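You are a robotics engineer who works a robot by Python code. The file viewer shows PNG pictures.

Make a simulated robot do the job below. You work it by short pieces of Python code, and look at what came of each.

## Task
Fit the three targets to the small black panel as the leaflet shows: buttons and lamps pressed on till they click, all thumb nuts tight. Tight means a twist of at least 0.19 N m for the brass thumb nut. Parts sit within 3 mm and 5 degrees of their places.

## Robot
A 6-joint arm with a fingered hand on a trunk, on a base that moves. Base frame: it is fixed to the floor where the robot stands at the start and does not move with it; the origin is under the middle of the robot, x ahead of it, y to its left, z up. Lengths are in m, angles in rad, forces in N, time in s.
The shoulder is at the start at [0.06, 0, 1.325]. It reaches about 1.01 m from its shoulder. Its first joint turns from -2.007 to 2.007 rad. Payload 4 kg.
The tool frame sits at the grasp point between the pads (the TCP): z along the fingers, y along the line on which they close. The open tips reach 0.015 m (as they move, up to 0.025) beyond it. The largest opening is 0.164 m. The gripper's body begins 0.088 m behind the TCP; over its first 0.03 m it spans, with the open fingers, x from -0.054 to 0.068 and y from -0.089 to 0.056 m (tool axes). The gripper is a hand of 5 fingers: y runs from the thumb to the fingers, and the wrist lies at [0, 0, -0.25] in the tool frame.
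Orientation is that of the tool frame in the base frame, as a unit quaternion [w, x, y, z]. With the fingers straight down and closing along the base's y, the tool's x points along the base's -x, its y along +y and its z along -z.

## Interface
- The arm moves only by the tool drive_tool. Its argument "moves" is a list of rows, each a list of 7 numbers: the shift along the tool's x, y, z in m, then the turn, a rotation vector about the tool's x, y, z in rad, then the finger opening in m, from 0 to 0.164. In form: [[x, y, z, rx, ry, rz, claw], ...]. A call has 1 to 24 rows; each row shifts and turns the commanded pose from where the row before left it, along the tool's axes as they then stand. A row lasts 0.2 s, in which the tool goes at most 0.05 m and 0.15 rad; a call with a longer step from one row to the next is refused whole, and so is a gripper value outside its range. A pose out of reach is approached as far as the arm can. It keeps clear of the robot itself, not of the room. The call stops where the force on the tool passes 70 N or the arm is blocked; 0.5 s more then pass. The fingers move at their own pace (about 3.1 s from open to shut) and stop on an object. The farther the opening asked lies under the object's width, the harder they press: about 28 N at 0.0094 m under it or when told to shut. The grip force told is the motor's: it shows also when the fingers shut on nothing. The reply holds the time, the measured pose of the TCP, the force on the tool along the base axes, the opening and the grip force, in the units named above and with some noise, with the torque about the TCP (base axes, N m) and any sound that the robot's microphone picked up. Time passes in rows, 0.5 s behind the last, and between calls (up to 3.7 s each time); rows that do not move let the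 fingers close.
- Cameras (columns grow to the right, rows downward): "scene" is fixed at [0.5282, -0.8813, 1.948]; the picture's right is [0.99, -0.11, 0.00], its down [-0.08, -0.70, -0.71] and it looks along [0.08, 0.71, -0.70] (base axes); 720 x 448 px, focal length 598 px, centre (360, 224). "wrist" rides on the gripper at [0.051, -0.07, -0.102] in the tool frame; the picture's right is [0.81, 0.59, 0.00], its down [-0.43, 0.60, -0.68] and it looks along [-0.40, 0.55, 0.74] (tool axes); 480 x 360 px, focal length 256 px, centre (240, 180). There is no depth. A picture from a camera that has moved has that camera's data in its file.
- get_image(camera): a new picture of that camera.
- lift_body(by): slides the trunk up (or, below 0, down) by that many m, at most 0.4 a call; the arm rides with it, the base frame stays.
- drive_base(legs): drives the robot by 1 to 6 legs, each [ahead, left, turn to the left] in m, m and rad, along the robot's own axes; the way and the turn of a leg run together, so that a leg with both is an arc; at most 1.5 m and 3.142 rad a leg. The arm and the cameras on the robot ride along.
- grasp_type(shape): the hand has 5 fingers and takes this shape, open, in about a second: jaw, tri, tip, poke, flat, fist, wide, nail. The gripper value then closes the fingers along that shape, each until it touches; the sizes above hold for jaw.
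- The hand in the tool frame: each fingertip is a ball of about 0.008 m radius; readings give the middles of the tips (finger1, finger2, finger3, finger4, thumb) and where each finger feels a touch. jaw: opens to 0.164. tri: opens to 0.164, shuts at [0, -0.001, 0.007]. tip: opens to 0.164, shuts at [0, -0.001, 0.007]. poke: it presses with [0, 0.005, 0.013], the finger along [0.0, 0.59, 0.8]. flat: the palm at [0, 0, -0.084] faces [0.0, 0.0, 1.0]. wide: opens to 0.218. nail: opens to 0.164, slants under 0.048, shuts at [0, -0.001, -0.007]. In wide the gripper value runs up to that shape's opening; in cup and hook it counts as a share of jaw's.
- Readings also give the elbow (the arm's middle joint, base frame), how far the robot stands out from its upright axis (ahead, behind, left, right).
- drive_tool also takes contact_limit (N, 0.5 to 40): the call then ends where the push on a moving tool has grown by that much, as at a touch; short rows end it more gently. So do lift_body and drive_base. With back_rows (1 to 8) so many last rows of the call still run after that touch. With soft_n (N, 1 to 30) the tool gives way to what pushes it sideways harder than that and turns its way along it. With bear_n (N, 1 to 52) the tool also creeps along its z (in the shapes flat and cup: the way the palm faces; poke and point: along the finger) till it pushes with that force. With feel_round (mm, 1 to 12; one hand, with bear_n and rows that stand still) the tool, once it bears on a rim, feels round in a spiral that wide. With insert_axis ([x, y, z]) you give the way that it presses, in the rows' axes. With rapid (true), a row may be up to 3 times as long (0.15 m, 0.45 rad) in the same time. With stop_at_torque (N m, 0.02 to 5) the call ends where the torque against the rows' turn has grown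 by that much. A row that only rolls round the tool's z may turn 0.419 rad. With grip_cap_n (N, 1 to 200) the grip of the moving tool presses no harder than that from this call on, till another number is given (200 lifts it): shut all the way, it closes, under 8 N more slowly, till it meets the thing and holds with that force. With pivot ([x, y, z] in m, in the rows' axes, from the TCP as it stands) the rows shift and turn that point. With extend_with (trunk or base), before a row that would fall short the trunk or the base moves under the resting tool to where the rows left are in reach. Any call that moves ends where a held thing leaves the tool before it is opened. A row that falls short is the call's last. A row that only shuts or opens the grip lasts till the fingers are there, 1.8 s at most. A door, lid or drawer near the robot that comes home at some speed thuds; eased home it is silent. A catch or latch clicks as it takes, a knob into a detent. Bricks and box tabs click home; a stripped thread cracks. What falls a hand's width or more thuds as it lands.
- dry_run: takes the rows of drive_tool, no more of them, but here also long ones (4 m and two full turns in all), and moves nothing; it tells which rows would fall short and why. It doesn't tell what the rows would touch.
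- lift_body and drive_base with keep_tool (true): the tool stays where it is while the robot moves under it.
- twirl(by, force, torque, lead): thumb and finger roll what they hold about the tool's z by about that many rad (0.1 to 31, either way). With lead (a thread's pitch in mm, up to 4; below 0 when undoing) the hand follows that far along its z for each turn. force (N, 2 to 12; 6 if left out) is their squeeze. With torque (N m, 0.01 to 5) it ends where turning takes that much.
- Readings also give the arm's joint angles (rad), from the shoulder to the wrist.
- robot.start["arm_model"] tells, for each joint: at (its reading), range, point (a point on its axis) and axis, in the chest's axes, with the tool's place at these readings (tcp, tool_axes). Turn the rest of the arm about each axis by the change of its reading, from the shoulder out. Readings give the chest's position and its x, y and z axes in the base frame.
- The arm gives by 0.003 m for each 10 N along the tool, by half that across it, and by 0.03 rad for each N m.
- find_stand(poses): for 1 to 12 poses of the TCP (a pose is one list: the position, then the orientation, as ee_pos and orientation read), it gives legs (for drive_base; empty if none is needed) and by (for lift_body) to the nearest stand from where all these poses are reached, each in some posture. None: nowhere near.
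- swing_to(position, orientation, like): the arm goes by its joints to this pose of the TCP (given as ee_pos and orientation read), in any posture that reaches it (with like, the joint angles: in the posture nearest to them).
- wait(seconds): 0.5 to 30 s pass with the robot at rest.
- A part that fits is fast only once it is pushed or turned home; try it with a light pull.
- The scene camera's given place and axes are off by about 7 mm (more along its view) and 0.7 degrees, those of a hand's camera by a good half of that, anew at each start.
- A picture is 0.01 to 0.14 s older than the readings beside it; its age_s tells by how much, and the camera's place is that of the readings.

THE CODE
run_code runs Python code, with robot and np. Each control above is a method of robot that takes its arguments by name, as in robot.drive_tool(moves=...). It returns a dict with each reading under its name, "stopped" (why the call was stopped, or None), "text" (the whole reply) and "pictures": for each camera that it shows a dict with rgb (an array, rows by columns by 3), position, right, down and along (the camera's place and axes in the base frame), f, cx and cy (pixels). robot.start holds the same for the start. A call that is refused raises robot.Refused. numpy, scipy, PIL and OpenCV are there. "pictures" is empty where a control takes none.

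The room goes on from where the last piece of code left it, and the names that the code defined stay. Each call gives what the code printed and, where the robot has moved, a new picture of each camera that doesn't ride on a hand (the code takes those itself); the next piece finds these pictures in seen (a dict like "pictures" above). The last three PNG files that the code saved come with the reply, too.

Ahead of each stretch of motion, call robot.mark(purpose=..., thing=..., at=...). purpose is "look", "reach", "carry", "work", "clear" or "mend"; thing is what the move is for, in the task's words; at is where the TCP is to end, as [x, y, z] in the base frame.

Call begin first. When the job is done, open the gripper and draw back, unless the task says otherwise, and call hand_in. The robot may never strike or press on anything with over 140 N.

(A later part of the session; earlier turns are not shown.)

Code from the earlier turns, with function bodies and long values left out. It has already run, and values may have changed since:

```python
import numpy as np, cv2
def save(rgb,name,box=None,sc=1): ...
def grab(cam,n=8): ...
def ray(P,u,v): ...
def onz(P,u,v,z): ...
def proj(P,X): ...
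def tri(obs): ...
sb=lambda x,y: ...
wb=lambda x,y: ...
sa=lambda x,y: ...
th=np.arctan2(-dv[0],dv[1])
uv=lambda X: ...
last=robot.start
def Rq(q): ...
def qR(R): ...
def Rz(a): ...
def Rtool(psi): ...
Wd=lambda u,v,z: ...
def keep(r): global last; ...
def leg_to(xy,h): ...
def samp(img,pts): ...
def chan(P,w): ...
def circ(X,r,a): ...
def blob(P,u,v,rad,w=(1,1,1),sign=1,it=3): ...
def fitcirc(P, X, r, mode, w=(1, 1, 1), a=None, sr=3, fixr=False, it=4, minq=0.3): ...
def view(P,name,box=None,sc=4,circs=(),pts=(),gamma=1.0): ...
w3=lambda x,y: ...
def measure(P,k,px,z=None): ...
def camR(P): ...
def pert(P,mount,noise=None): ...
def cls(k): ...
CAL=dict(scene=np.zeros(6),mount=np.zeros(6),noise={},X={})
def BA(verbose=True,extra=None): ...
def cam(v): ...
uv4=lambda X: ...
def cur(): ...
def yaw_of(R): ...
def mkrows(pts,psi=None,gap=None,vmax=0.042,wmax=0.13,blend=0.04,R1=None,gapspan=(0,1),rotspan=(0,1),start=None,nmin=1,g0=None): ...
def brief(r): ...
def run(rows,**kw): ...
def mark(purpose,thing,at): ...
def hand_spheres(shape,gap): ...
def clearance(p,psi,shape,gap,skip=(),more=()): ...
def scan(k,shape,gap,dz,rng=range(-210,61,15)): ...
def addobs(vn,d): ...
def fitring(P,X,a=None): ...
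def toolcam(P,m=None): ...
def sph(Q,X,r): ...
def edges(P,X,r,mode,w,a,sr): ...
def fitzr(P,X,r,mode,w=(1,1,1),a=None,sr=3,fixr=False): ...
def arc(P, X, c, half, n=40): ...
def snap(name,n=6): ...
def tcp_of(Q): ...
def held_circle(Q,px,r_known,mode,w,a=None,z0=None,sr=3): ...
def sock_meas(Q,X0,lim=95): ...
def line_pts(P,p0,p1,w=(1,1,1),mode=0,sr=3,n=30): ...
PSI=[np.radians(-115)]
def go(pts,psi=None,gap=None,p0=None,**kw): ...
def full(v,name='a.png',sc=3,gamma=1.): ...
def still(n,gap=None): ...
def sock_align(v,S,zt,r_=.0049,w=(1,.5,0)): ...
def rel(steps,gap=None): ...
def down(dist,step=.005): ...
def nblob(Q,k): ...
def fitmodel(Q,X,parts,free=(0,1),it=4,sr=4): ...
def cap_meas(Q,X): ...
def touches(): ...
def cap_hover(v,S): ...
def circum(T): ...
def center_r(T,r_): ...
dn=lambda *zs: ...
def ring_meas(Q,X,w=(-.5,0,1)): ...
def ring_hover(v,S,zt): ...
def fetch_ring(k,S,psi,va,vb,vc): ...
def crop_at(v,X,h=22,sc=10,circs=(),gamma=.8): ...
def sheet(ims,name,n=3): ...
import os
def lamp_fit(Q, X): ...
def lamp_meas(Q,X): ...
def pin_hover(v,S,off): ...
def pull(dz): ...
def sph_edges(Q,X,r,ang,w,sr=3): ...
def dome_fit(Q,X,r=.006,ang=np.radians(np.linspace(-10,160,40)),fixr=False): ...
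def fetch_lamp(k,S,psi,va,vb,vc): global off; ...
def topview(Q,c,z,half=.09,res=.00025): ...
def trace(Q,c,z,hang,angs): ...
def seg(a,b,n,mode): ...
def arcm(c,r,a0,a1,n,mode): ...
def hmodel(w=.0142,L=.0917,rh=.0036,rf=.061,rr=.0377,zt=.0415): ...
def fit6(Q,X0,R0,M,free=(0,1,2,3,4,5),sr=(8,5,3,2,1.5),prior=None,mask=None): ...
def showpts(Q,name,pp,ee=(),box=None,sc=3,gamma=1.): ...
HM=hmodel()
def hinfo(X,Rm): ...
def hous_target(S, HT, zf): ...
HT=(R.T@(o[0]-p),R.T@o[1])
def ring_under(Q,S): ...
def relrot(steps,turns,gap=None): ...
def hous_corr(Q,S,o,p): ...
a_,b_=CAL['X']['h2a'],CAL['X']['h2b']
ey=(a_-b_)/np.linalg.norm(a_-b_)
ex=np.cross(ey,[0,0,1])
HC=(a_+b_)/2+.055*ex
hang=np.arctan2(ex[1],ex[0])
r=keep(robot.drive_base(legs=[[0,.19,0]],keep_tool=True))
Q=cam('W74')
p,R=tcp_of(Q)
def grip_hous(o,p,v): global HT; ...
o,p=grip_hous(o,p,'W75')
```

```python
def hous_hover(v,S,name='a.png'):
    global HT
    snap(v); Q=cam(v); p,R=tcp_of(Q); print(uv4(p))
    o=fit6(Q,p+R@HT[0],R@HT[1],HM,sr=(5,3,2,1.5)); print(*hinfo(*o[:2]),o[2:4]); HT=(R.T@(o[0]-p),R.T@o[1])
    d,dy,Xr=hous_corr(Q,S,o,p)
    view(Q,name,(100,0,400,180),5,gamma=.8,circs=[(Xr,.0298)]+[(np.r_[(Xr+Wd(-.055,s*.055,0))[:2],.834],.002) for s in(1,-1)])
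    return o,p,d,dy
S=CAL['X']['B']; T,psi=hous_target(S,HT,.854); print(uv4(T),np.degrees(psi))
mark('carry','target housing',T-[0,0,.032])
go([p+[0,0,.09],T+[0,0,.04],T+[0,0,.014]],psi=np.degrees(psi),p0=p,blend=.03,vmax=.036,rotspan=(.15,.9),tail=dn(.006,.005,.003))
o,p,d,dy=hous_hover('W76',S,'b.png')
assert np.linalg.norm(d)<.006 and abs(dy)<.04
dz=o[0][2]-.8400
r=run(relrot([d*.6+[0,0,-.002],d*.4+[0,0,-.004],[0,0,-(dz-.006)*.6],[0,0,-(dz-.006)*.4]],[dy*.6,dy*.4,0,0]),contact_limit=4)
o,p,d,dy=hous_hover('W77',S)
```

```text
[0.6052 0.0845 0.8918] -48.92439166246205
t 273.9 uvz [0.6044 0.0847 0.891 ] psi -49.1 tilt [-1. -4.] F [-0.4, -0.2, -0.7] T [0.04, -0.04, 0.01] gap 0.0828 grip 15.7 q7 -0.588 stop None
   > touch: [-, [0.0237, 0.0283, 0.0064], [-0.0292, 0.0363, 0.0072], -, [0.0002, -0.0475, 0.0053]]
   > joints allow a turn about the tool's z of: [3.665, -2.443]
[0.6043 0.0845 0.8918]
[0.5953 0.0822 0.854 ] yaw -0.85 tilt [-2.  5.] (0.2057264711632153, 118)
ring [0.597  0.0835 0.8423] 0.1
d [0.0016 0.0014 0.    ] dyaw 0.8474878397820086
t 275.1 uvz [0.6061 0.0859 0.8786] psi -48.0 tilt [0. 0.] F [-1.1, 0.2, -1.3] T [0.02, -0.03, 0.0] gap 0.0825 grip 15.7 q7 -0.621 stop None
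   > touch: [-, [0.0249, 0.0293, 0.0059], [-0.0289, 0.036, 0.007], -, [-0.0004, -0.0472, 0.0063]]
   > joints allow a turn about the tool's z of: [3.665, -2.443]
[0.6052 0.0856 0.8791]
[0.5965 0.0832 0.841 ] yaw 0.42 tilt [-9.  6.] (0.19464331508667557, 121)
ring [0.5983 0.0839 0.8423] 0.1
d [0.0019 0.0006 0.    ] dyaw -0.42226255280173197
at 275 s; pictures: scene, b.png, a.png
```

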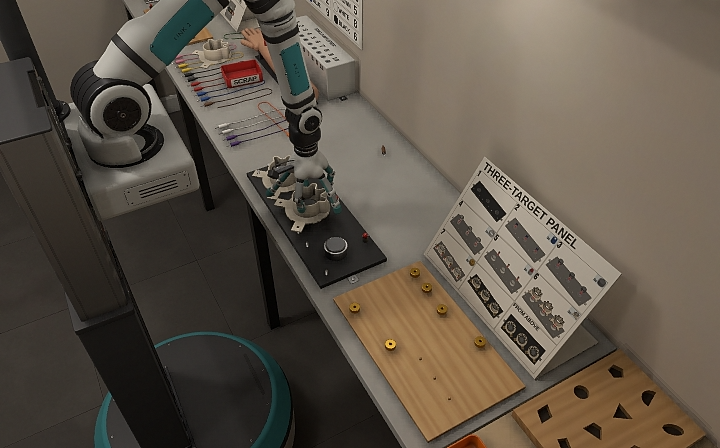

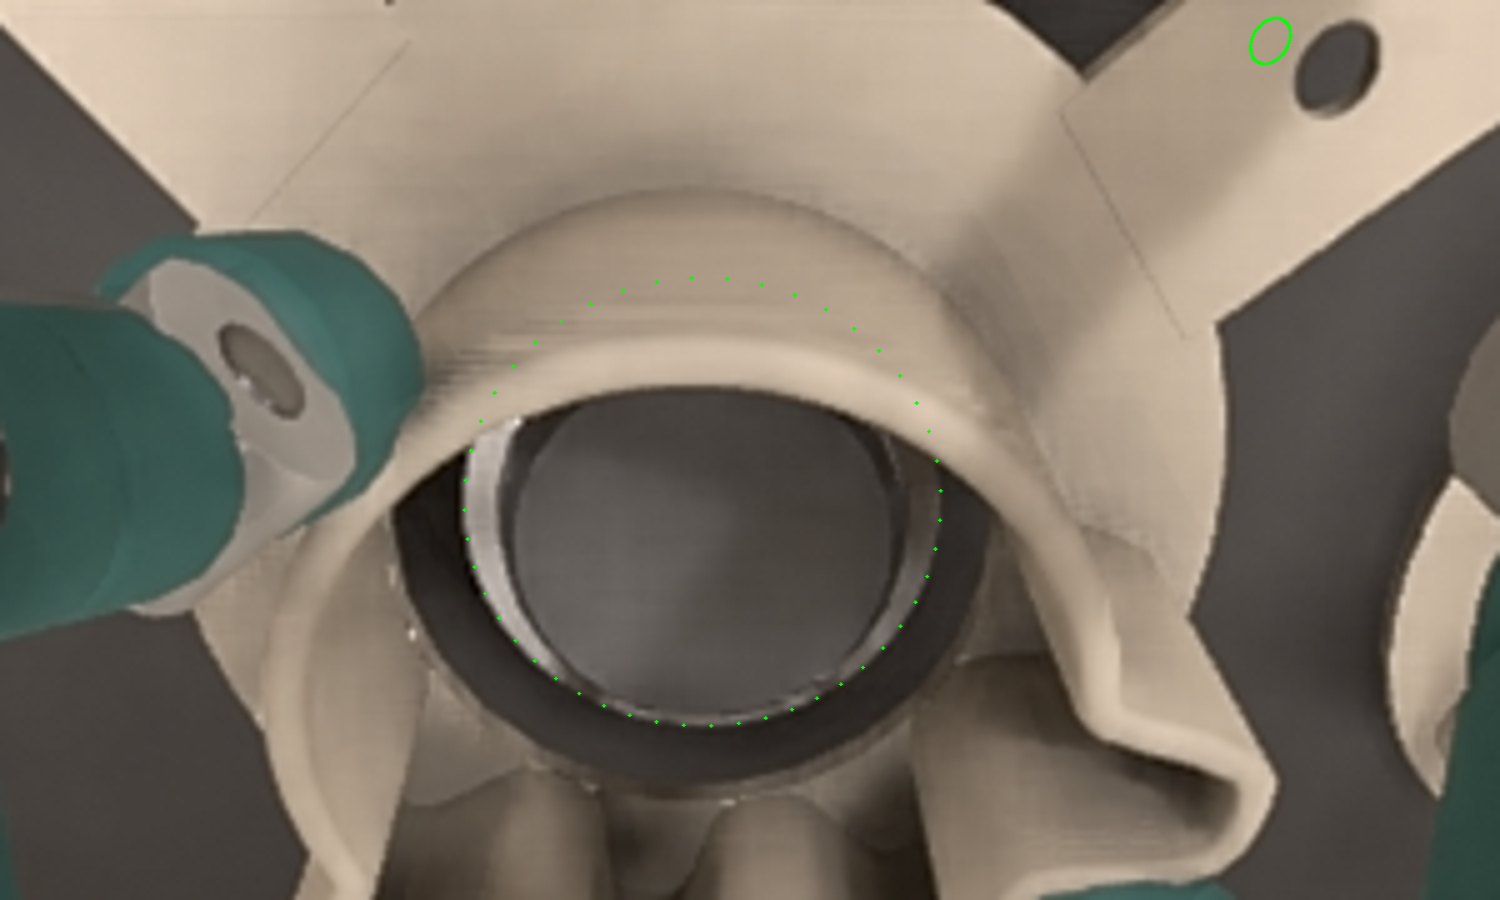

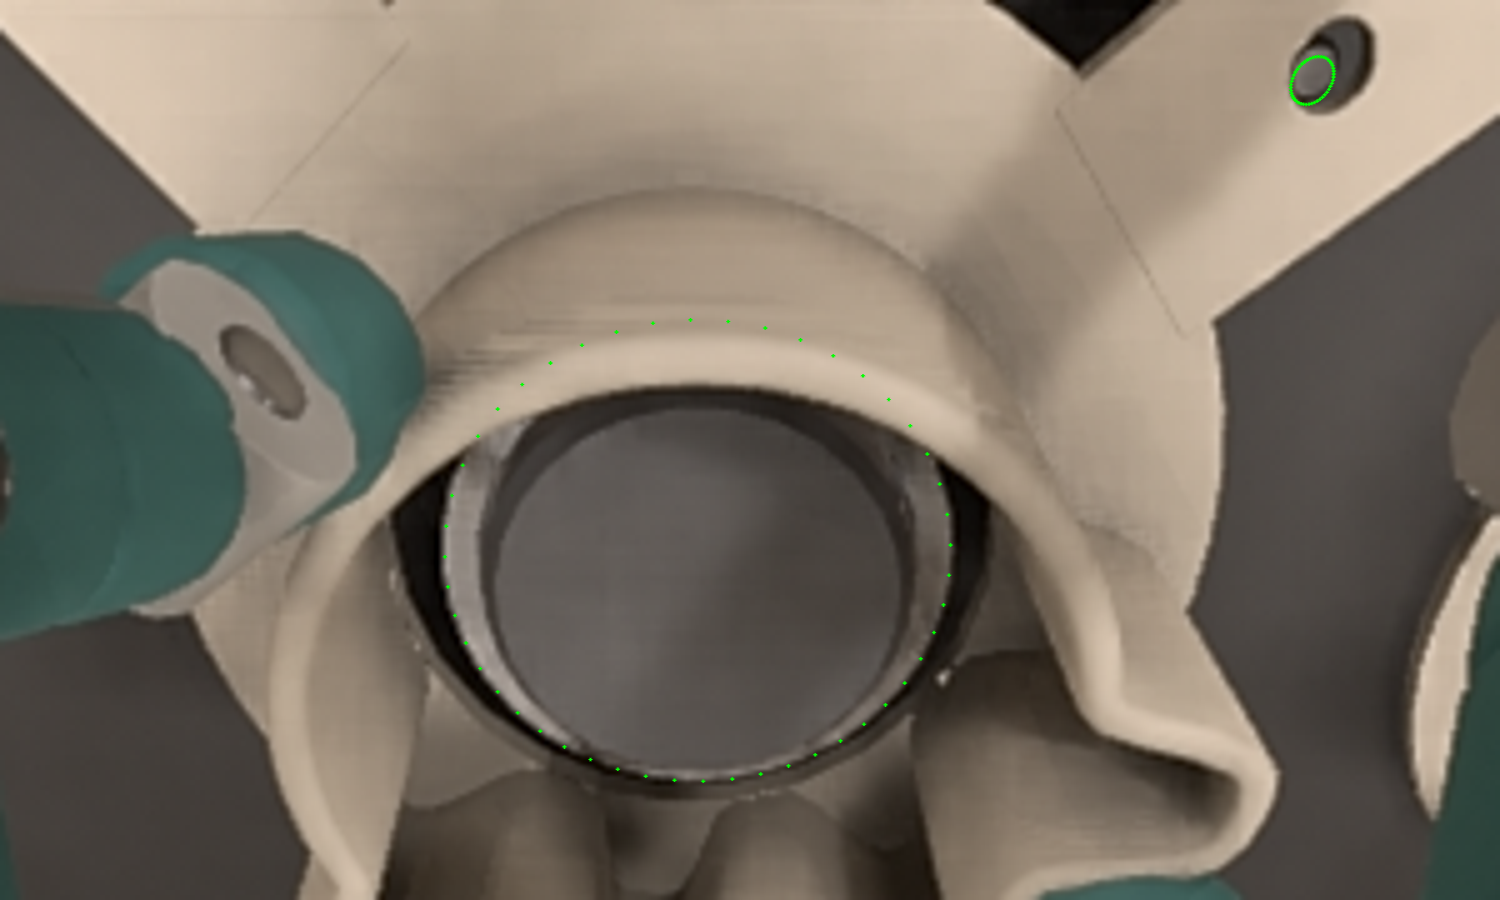

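```python
mark('work','target housing',p+[0,0,-.019])
r=run(relrot([d*.8+[0,0,-.0015]],[dy*.7])+rel(down(o[0][2]-.0015-.8175,.004)),contact_limit=6)
snap('W78'); Q=cam('W78'); p,R=tcp_of(Q); print(uv4(p))
o=fit6(Q,p+R@HT[0],R@HT[1],HM,sr=(5,3,2,1.5)); print(*hinfo(*o[:2]),o[2:4])
view(Q,'a.png',(100,0,400,180),4,gamma=.8)
# third housing and what stands near it
Qs=cam('S0'); view(Qs,'b.png',(160,10,310,110),9)
ha=onz(Qs,*blob(Qs,*sa(266,209),1.6,sign=-1),.8076); hb=onz(Qs,*blob(Qs,*sa(303,264),1.6,sign=-1),.8076); print(uv4(ha),uv4(hb),np.linalg.norm(ha-hb))
for nm,q in dict(binFL=sa(392,350),binFR=sa(530,330)).items(): print(nm,uv4(onz(Qs,*q,.8045)))
```

```text
t 277.2 uvz [0.6074 0.0856 0.8596] psi -48.2 tilt [0. 0.] F [0.5, -1.0, -0.4] T [-0.03, 0.02, -0.01] gap 0.083 grip 15.8 q7 -0.616 stop stopped in row 7: the force on the tool changed by as much as was asked; the commanded pose now lies on the row's line, as far along as the tool got
   > touch: [-, [0.0261, 0.0289, 0.0049], [-0.0294, 0.0364, 0.0068], -, [-0.0001, -0.0472, 0.0059]]
   > joints allow a turn about the tool's z of: [3.665, -2.443]
   > stopped in row 7: the force on the tool changed by as much as was asked; the commanded pose now lies on the row's line, as far along as the tool got
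[0.6077 0.0858 0.8595]
[0.5989 0.0838 0.8215] yaw 0.37 tilt [-3. -5.] (0.23454157441610668, 113)
[0.6124 1.1007 0.8076] [0.6083 0.9924 0.8076] 0.10836628670712817
binFL [0.6316 0.8142 0.8045]
binFR [0.7509 0.7861 0.8045]
at 277 s; pictures: scene, a.png, b.png
```

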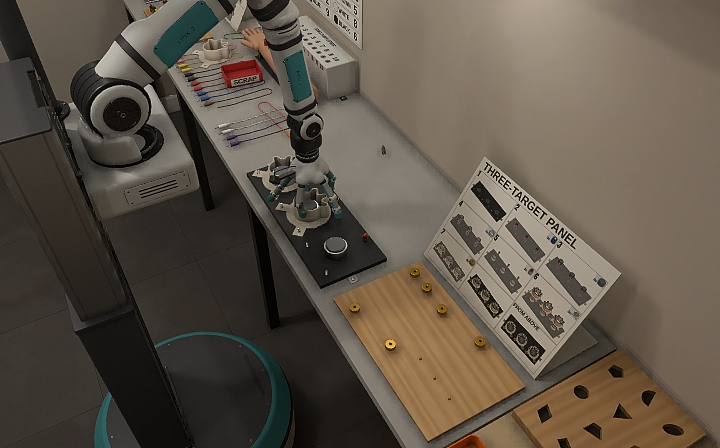

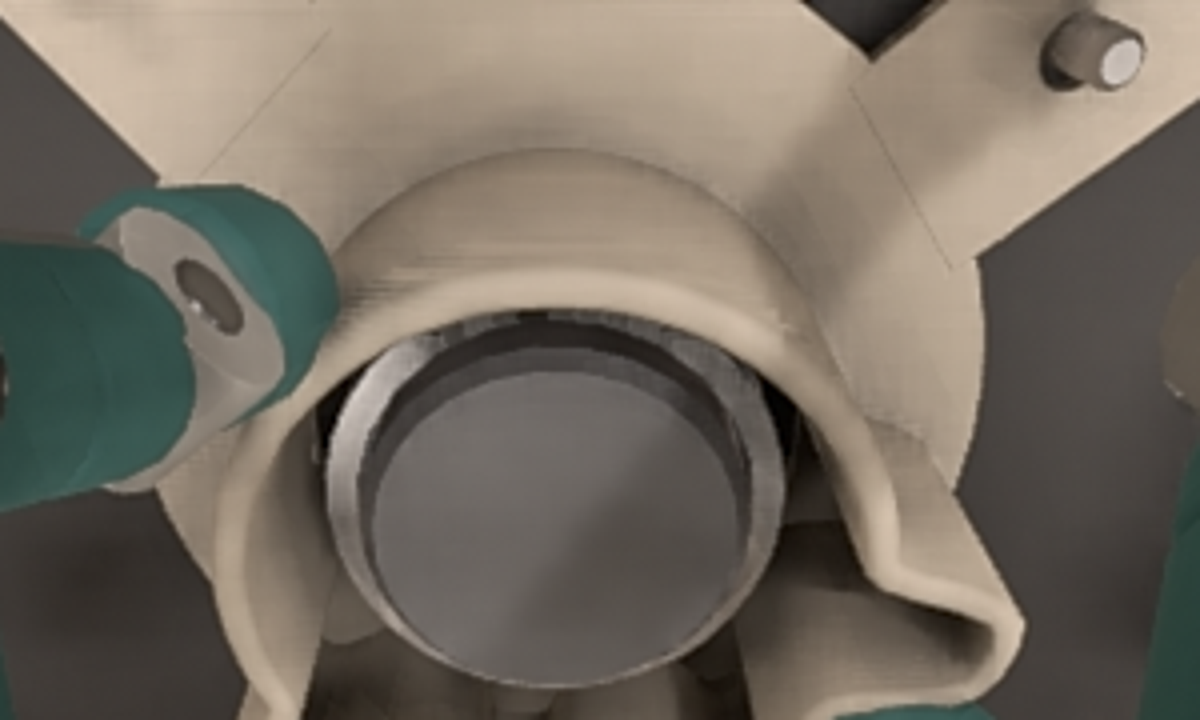

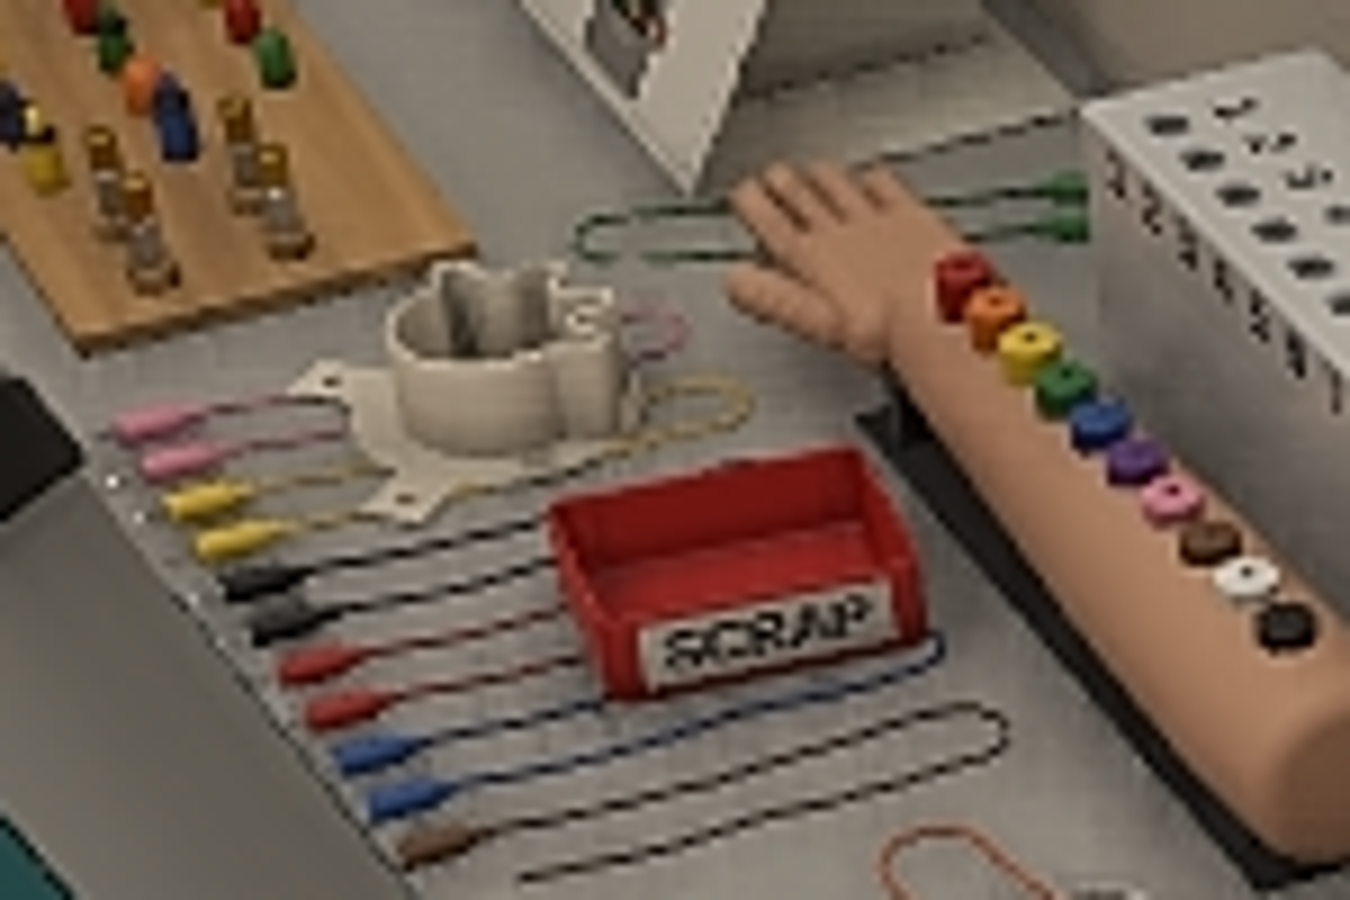

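```python
ey=(ha-hb)/np.linalg.norm(ha-hb); ex=np.cross(ey,[0,0,1]); HC=(ha+hb)/2+.055*ex; hang=np.arctan2(ex[1],ex[0]); print(uv4(HC),np.degrees(hang-th))
mark('clear','target housing',p+[0,0,.03]); run(still(1,.118)); p=cur()[0]
mark('reach','target housing',HC+[0,0,.04])
go([p+[0,0,.085],Wd(.59,.345,.945)],psi=-50.5,p0=p,blend=.06,vmax=.042)
x,y,h=last['robot x, y, heading']; hh=np.arctan2(last['chest axes'][0][1],last['chest axes'][0][0]); print(h,hh)
dl=Rz(-hh)@Wd(-.005,.665,0); y0=yaw_of(cur()[1])
r=keep(robot.drive_base(legs=[[float(dl[0]),float(dl[1]),0]])); brief(r); print(r['robot x, y, heading'],uv4(np.r_[r['robot x, y, heading'][:2],0]))
PSI[0]+=np.arctan2(last['chest axes'][0][1],last['chest axes'][0][0])-hh; print(np.degrees(PSI[0]))
snap('W79'); Q=cam('W79'); p,R=tcp_of(Q)
o=fit6(Q,HC,Rz(hang),HM,free=(0,1,5),sr=(10,8,5,3,2,1.5)); print(*hinfo(*o[:2]),o[2:4])
showpts(Q,'a.png',o[4],o[5])
```

```text
[0.6653 1.0445 0.8076] -2.1521282784127975
t 279.1 uvz [0.6071 0.0858 0.8595] psi -48.0 tilt [-0. -2.] F [0.2, 0.4, 0.6] T [-0.01, 0.0, -0.01] gap 0.1182 grip 0.1 q7 -0.62 stop None
   > mean force: [-0.12, 0.06, 0.22]
   > joints allow a turn about the tool's z of: [3.665, -2.443]
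t 281.8 uvz [0.5888 0.3465 0.9431] psi -50.2 tilt [-1. -4.] F [-0.7, -1.1, -0.5] T [-0.02, 0.01, 0.02] gap 0.1183 grip 0.0 q7 -0.023 stop None
   > joints allow a turn about the tool's z of: [2.967, -2.967]
0.39 0.39315264702386493
t 286.1 uvz [0.5854 1.0161 0.9429] psi -50.5 tilt [-1. -4.] F [-0.1, 0.5, 0.3] T [-0.03, -0.04, 0.0] gap 0.1183 grip 0.0 q7 -0.026 stop None
[-0.1503, 0.7116, 0.389] [0.1404 0.7136 0.    ]
-50.77238378110472
[0.6682 1.0468 0.8076] yaw -2.51 tilt [0. 0.] (0.20880551468961991, 214)
at 286 s; pictures: scene, a.png
```

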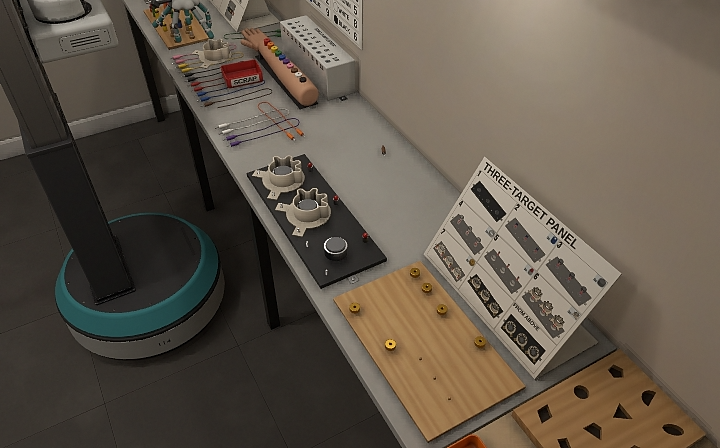

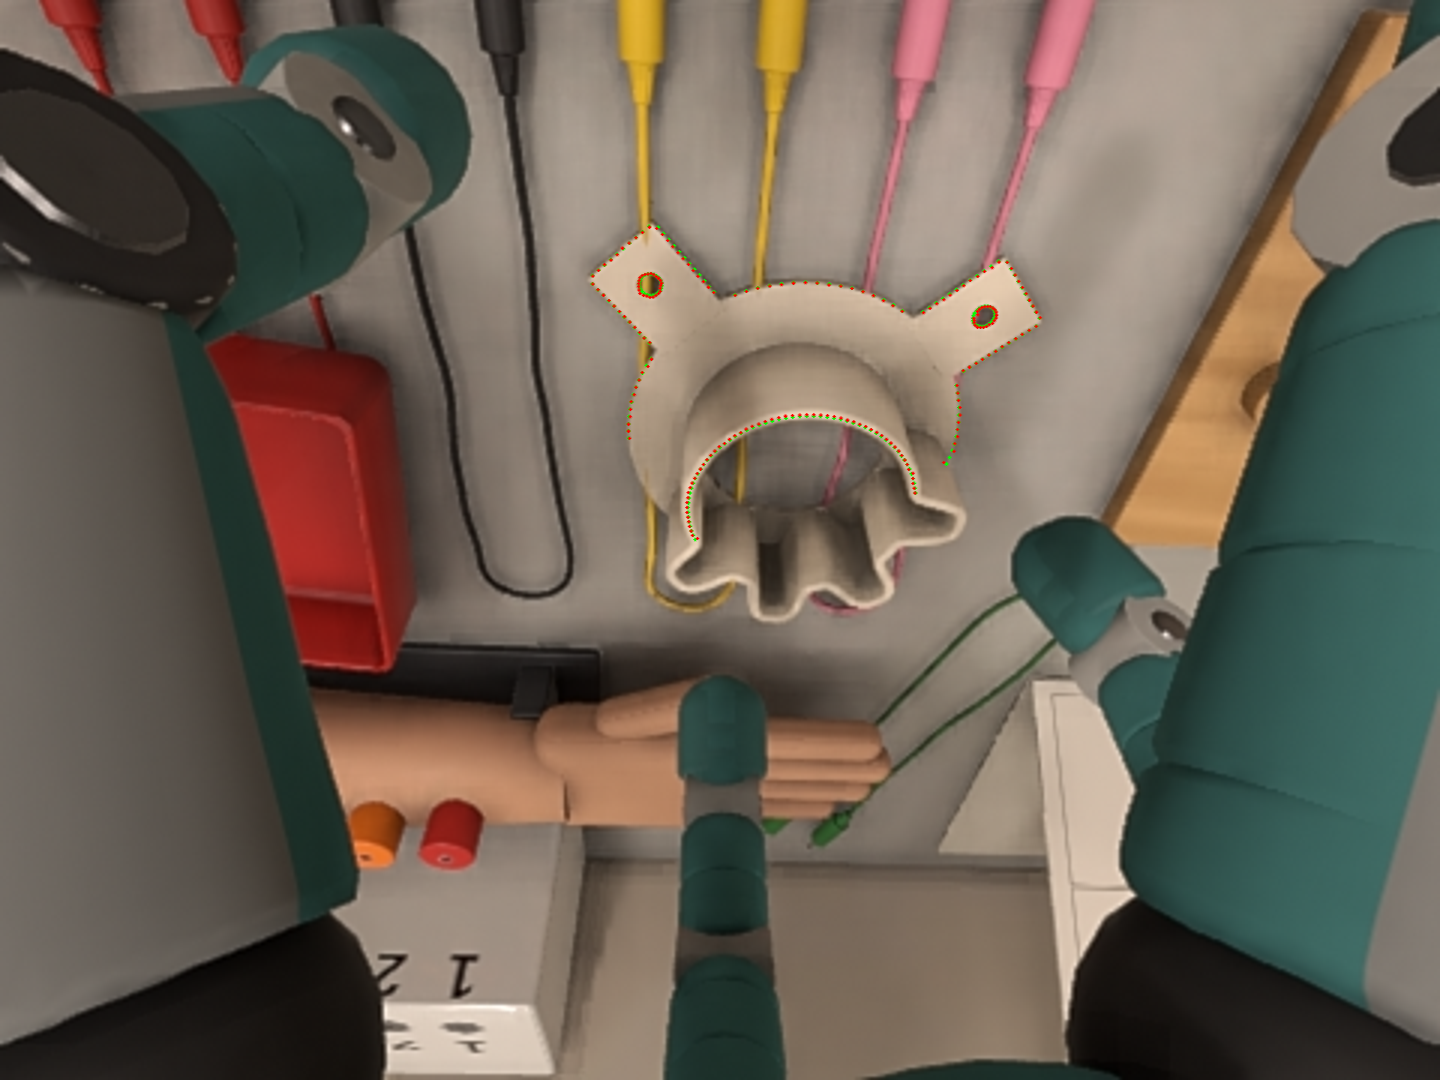

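```python
print('bin rim',uv4(onz(Q,*w3(355,425),.845)),uv4(onz(Q,*w3(390,665),.845)),'bin foot',uv4(onz(Q,*w3(390,375),.8045)),uv4(onz(Q,*w3(415,600),.8045)))
assert uv4(onz(Q,*w3(390,375),.8045))[1]<.925
o,p=grip_hous(o,p,'W80')
mark('carry','target housing',Wd(.605,-.08,.86))
go([p+[0,0,.06],Wd(.615,1.02,.935)],p0=p,blend=.04,vmax=.025)
snap('W81'); Q=cam('W81'); p,R=tcp_of(Q)
o=fit6(Q,p+R@HT[0],R@HT[1],HM,sr=(5,3,2,1.5)); print(*hinfo(*o[:2]),o[2:4]); HT=(R.T@(o[0]-p),R.T@o[1]); print(HT[0].round(4))
view(Q,'a.png',None,2); view(grab('scene',4),'c.png',(140,0,310,110),6)
```

```text
bin rim [0.6443 0.9054 0.845 ] [0.7638 0.8886 0.845 ] bin foot [0.6507 0.902  0.8045] [0.768  0.8863 0.8045]
t 290.5 uvz [0.6739 1.0506 0.8443] psi -51.1 tilt [-2. -1.] F [0.0, -0.7, -0.3] T [0.03, 0.0, -0.01] gap 0.0825 grip 15.5 q7 -0.07 stop None
   > mean force: [-0.01, 0.24, -0.06]
   > touch: [-, [0.024, 0.028, 0.0065], [-0.0272, 0.0373, 0.0076], -, [-0.0003, -0.0469, 0.0058]]
   > joints allow a turn about the tool's z of: [2.967, -2.967]
[0.6739 1.0508 0.8446] [0.6747 1.0498 0.8456]
[0.6665 1.0478 0.807 ] yaw -1.05 tilt [-2. -6.] (0.2916113098718689, 124)
[ 0.0023 -0.0077  0.0376]
t 292.6 uvz [0.6157 1.0193 0.935 ] psi -51.0 tilt [-3. -3.] F [-0.1, 0.1, -1.6] T [-0.02, -0.01, -0.03] gap 0.0824 grip 15.9 q7 -0.047 stop None
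   > touch: [-, [0.0247, 0.0293, 0.0059], [-0.0292, 0.0362, 0.0075], -, [0.0, -0.0474, 0.0064]]
   > joints allow a turn about the tool's z of: [2.967, -2.967]
[0.6074 1.0151 0.898 ] yaw -2.23 tilt [-6. 10.] (0.28986939284360436, 113)
[ 0.0017 -0.0088  0.0374]
at 293 s; pictures: scene, b.png, a.png, c.png
```

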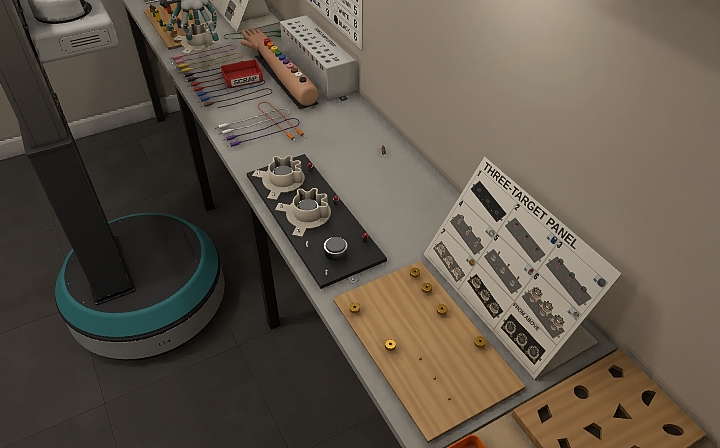

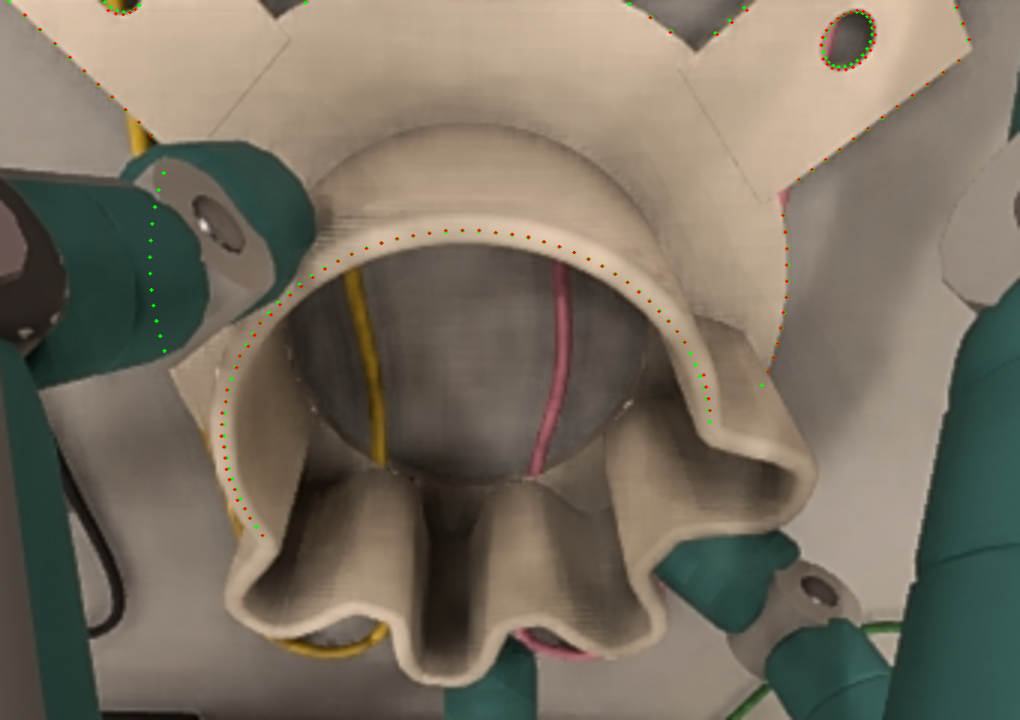

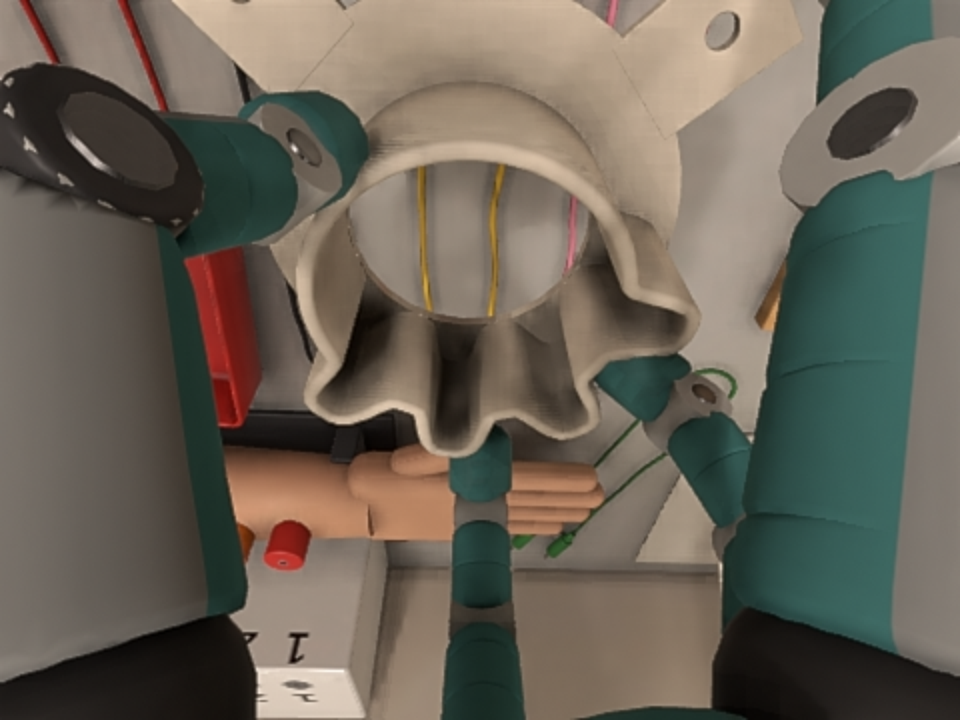

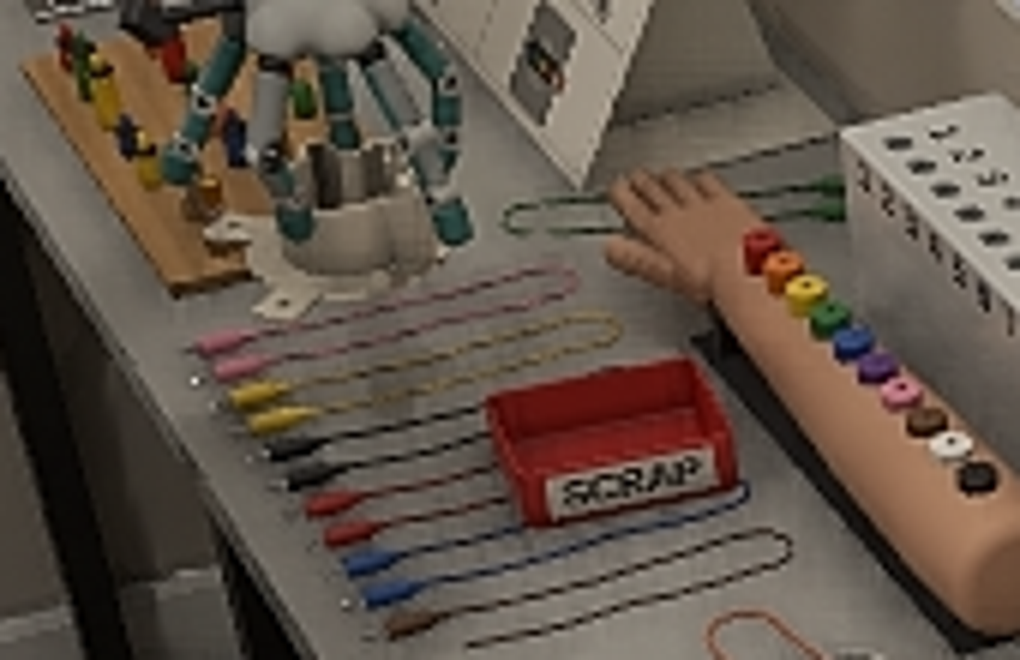

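```python
hh=np.arctan2(last['chest axes'][0][1],last['chest axes'][0][0])
dl=Rz(-hh)@Wd(0,-.835,0)
r=keep(robot.drive_base(legs=[[float(dl[0]),float(dl[1]),0]])); brief(r); print(r['robot x, y, heading'],uv4(np.r_[r['robot x, y, heading'][:2],0]))
PSI[0]+=np.arctan2(last['chest axes'][0][1],last['chest axes'][0][0])-hh; print(np.degrees(PSI[0]))
snap('W82'); Q=cam('W82'); p,R=tcp_of(Q)
o=fit6(Q,p+R@HT[0],R@HT[1],HM,sr=(5,3,2,1.5)); print(*hinfo(*o[:2]),o[2:4]); HT=(R.T@(o[0]-p),R.T@o[1]); print(HT[0].round(4))
assert o[0][2]>.885 and o[3]>90
S=CAL['X']['A']+Wd(.001,0,0); T,psi=hous_target(S,HT,.854); print(uv4(T),np.degrees(psi))
go([T+[0,0,.042],T+[0,0,.014]],psi=np.degrees(psi),p0=p,blend=.025,vmax=.036,tail=dn(.006,.005,.003))
o,p,d,dy=hous_hover('W83',S,'b.png')
assert np.linalg.norm(d)<.006 and abs(dy)<.04
dz=o[0][2]-.8400
r=run(relrot([d*.6+[0,0,-.002],d*.4+[0,0,-.004],[0,0,-(dz-.006)*.6],[0,0,-(dz-.006)*.4]],[dy*.5,dy*.3,0,0]),contact_limit=4)
o,p,d,dy=hous_hover('W84',S)
```

```text
t 296.8 uvz [0.6141 0.1902 0.9337] psi -51.8 tilt [-1. -4.] F [0.0, 0.5, -1.3] T [0.01, -0.03, -0.04] gap 0.0829 grip 15.6 q7 -0.045 stop None
   > touch: [-, [0.0273, 0.0276, 0.0065], [-0.0291, 0.036, 0.0065], -, [-0.0009, -0.0478, 0.0055]]
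[0.1617, -0.0526, 0.37] [ 0.1282 -0.1117  0.    ]
-52.042615085920666
[0.605  0.1864 0.8967] yaw -2.35 tilt [-8. 15.] (0.3300922953231021, 117)
[ 0.0022 -0.0089  0.0376]
[ 0.6055 -0.0777  0.8916] -49.469967190812866
t 299.9 uvz [ 0.6066 -0.0771  0.8918] psi -49.1 tilt [-2. -8.] F [1.0, -0.7, -1.3] T [0.0, 0.01, -0.01] gap 0.083 grip 16.0 q7 -0.62 stop None
   > touch: [-, [0.0269, 0.029, 0.0062], [-0.0287, 0.0358, 0.0068], -, [0.0008, -0.0477, 0.0063]]
   > joints allow a turn about the tool's z of: [3.665, -2.443]
[ 0.6064 -0.0776  0.8917]
[ 0.5982 -0.0818  0.8544] yaw 0.42 tilt [-8. 14.] (0.22297234653748838, 121)
ring [ 0.5967 -0.0823  0.8423] 0.1
d [-0.0014 -0.0005  0.    ] dyaw -0.4223060088278317
t 301.1 uvz [ 0.6066 -0.0764  0.8787] psi -49.5 tilt [-4. -9.] F [0.0, 0.4, -0.1] T [0.01, 0.0, 0.02] gap 0.083 grip 15.9 q7 -0.604 stop None
   > touch: [-, [0.027, 0.0292, 0.0064], [-0.0287, 0.0365, 0.0068], -, [-0.0009, -0.0473, 0.006]]
   > joints allow a turn about the tool's z of: [3.665, -2.443]
[ 0.6054 -0.0771  0.8787]
[ 0.5972 -0.0812  0.8414] yaw -0.09 tilt [-7. 14.] (0.20426646456812017, 121)
ring [ 0.5976 -0.0812  0.8423] 0.1
d [0.0004 0.     0.    ] dyaw 0.08903442538061525
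at 301 s; pictures: scene, b.png, a.png
```

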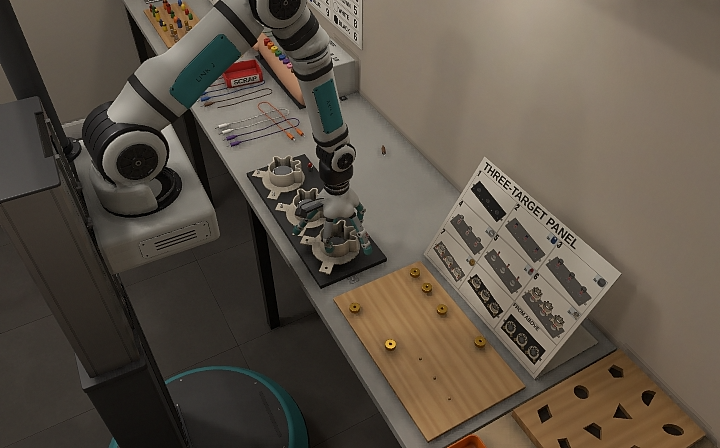

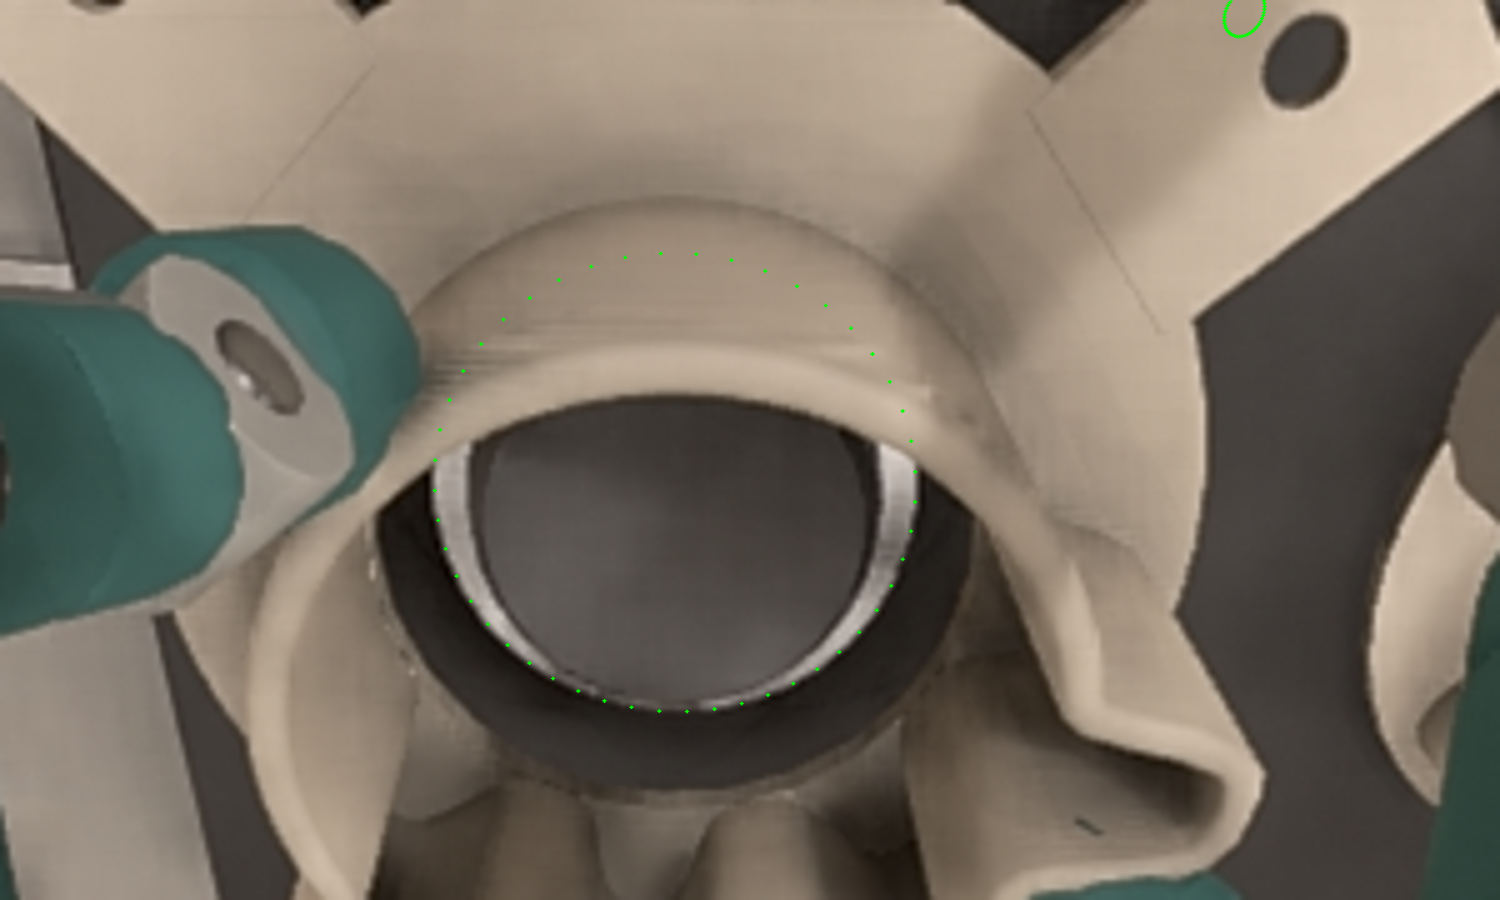

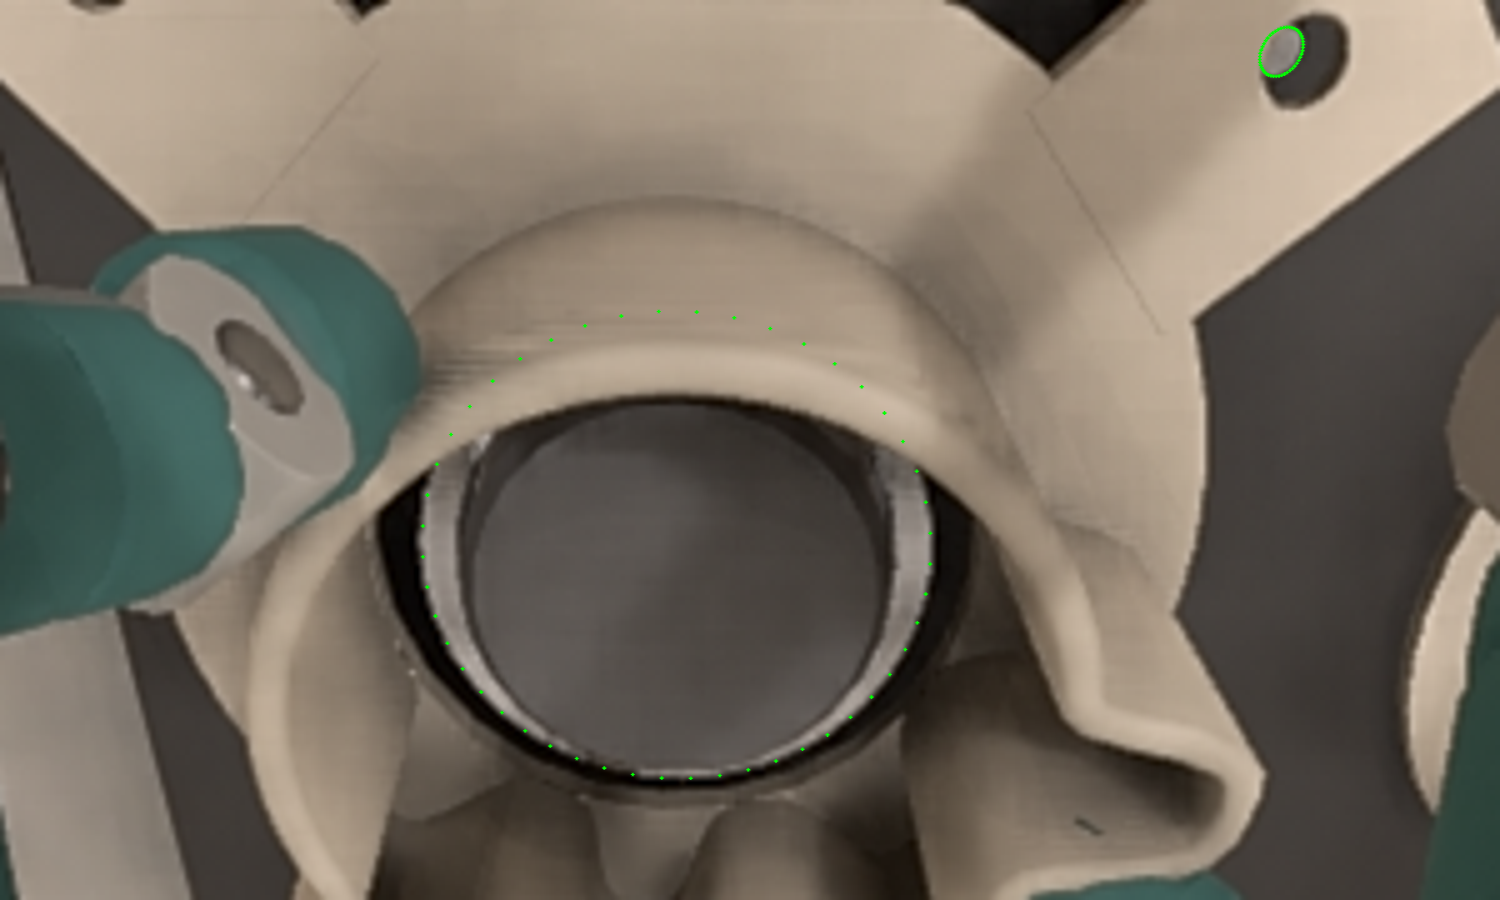

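```python
mark('work','target housing',p+[0,0,-.019])
r=run(rel(down(o[0][2]-.8175,.004)),contact_limit=6)
snap('W85'); Q=cam('W85'); p,R=tcp_of(Q); print(uv4(p))
o=fit6(Q,p+R@HT[0],R@HT[1],HM,sr=(5,3,2,1.5)); print(*hinfo(*o[:2]),o[2:4])
if o[0][2]<.8235:
    mark('clear','target housing',p+[0,0,.03]); run(still(1,.112))
    snap('W86'); Q=cam('W86'); p,R=tcp_of(Q); o=fit6(Q,o[0],o[1],HM,sr=(5,3,2,1.5)); print(*hinfo(*o[:2]),o[2:4])
view(Q,'a.png',(100,0,400,180),4,gamma=.8)
L=CAL['X']; ims=[crop_at(v,L[k]-[0,0,.005],28,8) for v,k in(('W4','n1'),('W19','n2'),('W53','n5'),('W48','n6'),('W11','n5'),('W4','n4'))]; sheet(ims,'b.png'); os.remove('t.png')
```

```text
t 303.1 uvz [ 0.6071 -0.0774  0.8584] psi -49.5 tilt [-6. -7.] F [-0.3, -0.6, 1.3] T [0.07, 0.02, 0.02] gap 0.0829 grip 16.2 q7 -0.614 stop stopped in row 6: the force on the tool changed by as much as was asked; the commanded pose now lies on the row's line, as far along as the tool got
   > touch: [-, [0.027, 0.0277, 0.0058], [-0.0281, 0.0363, 0.0067], -, [0.0006, -0.0473, 0.0053]]
   > joints allow a turn about the tool's z of: [3.665, -2.443]
   > stopped in row 6: the force on the tool changed by as much as was asked; the commanded pose now lies on the row's line, as far along as the tool got
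[ 0.6064 -0.0776  0.8585]
[ 0.5983 -0.0812  0.8211] yaw 0.25 tilt [-5. -9.] (0.2504695589595213, 115)
t 304.8 uvz [ 0.6072 -0.0773  0.8581] psi -49.5 tilt [-4. -9.] F [1.3, 0.1, 0.3] T [0.0, 0.01, 0.01] gap 0.1127 grip 0.0 q7 -0.602 stop None
   > mean force: [-0.05, -0.11, 0.43]
   > joints allow a turn about the tool's z of: [3.665, -2.443]
[ 0.598  -0.0817  0.8217] yaw 0.54 tilt [-8. -2.] (0.2680814972271631, 118)
at 305 s; pictures: scene, a.png, b.png
```

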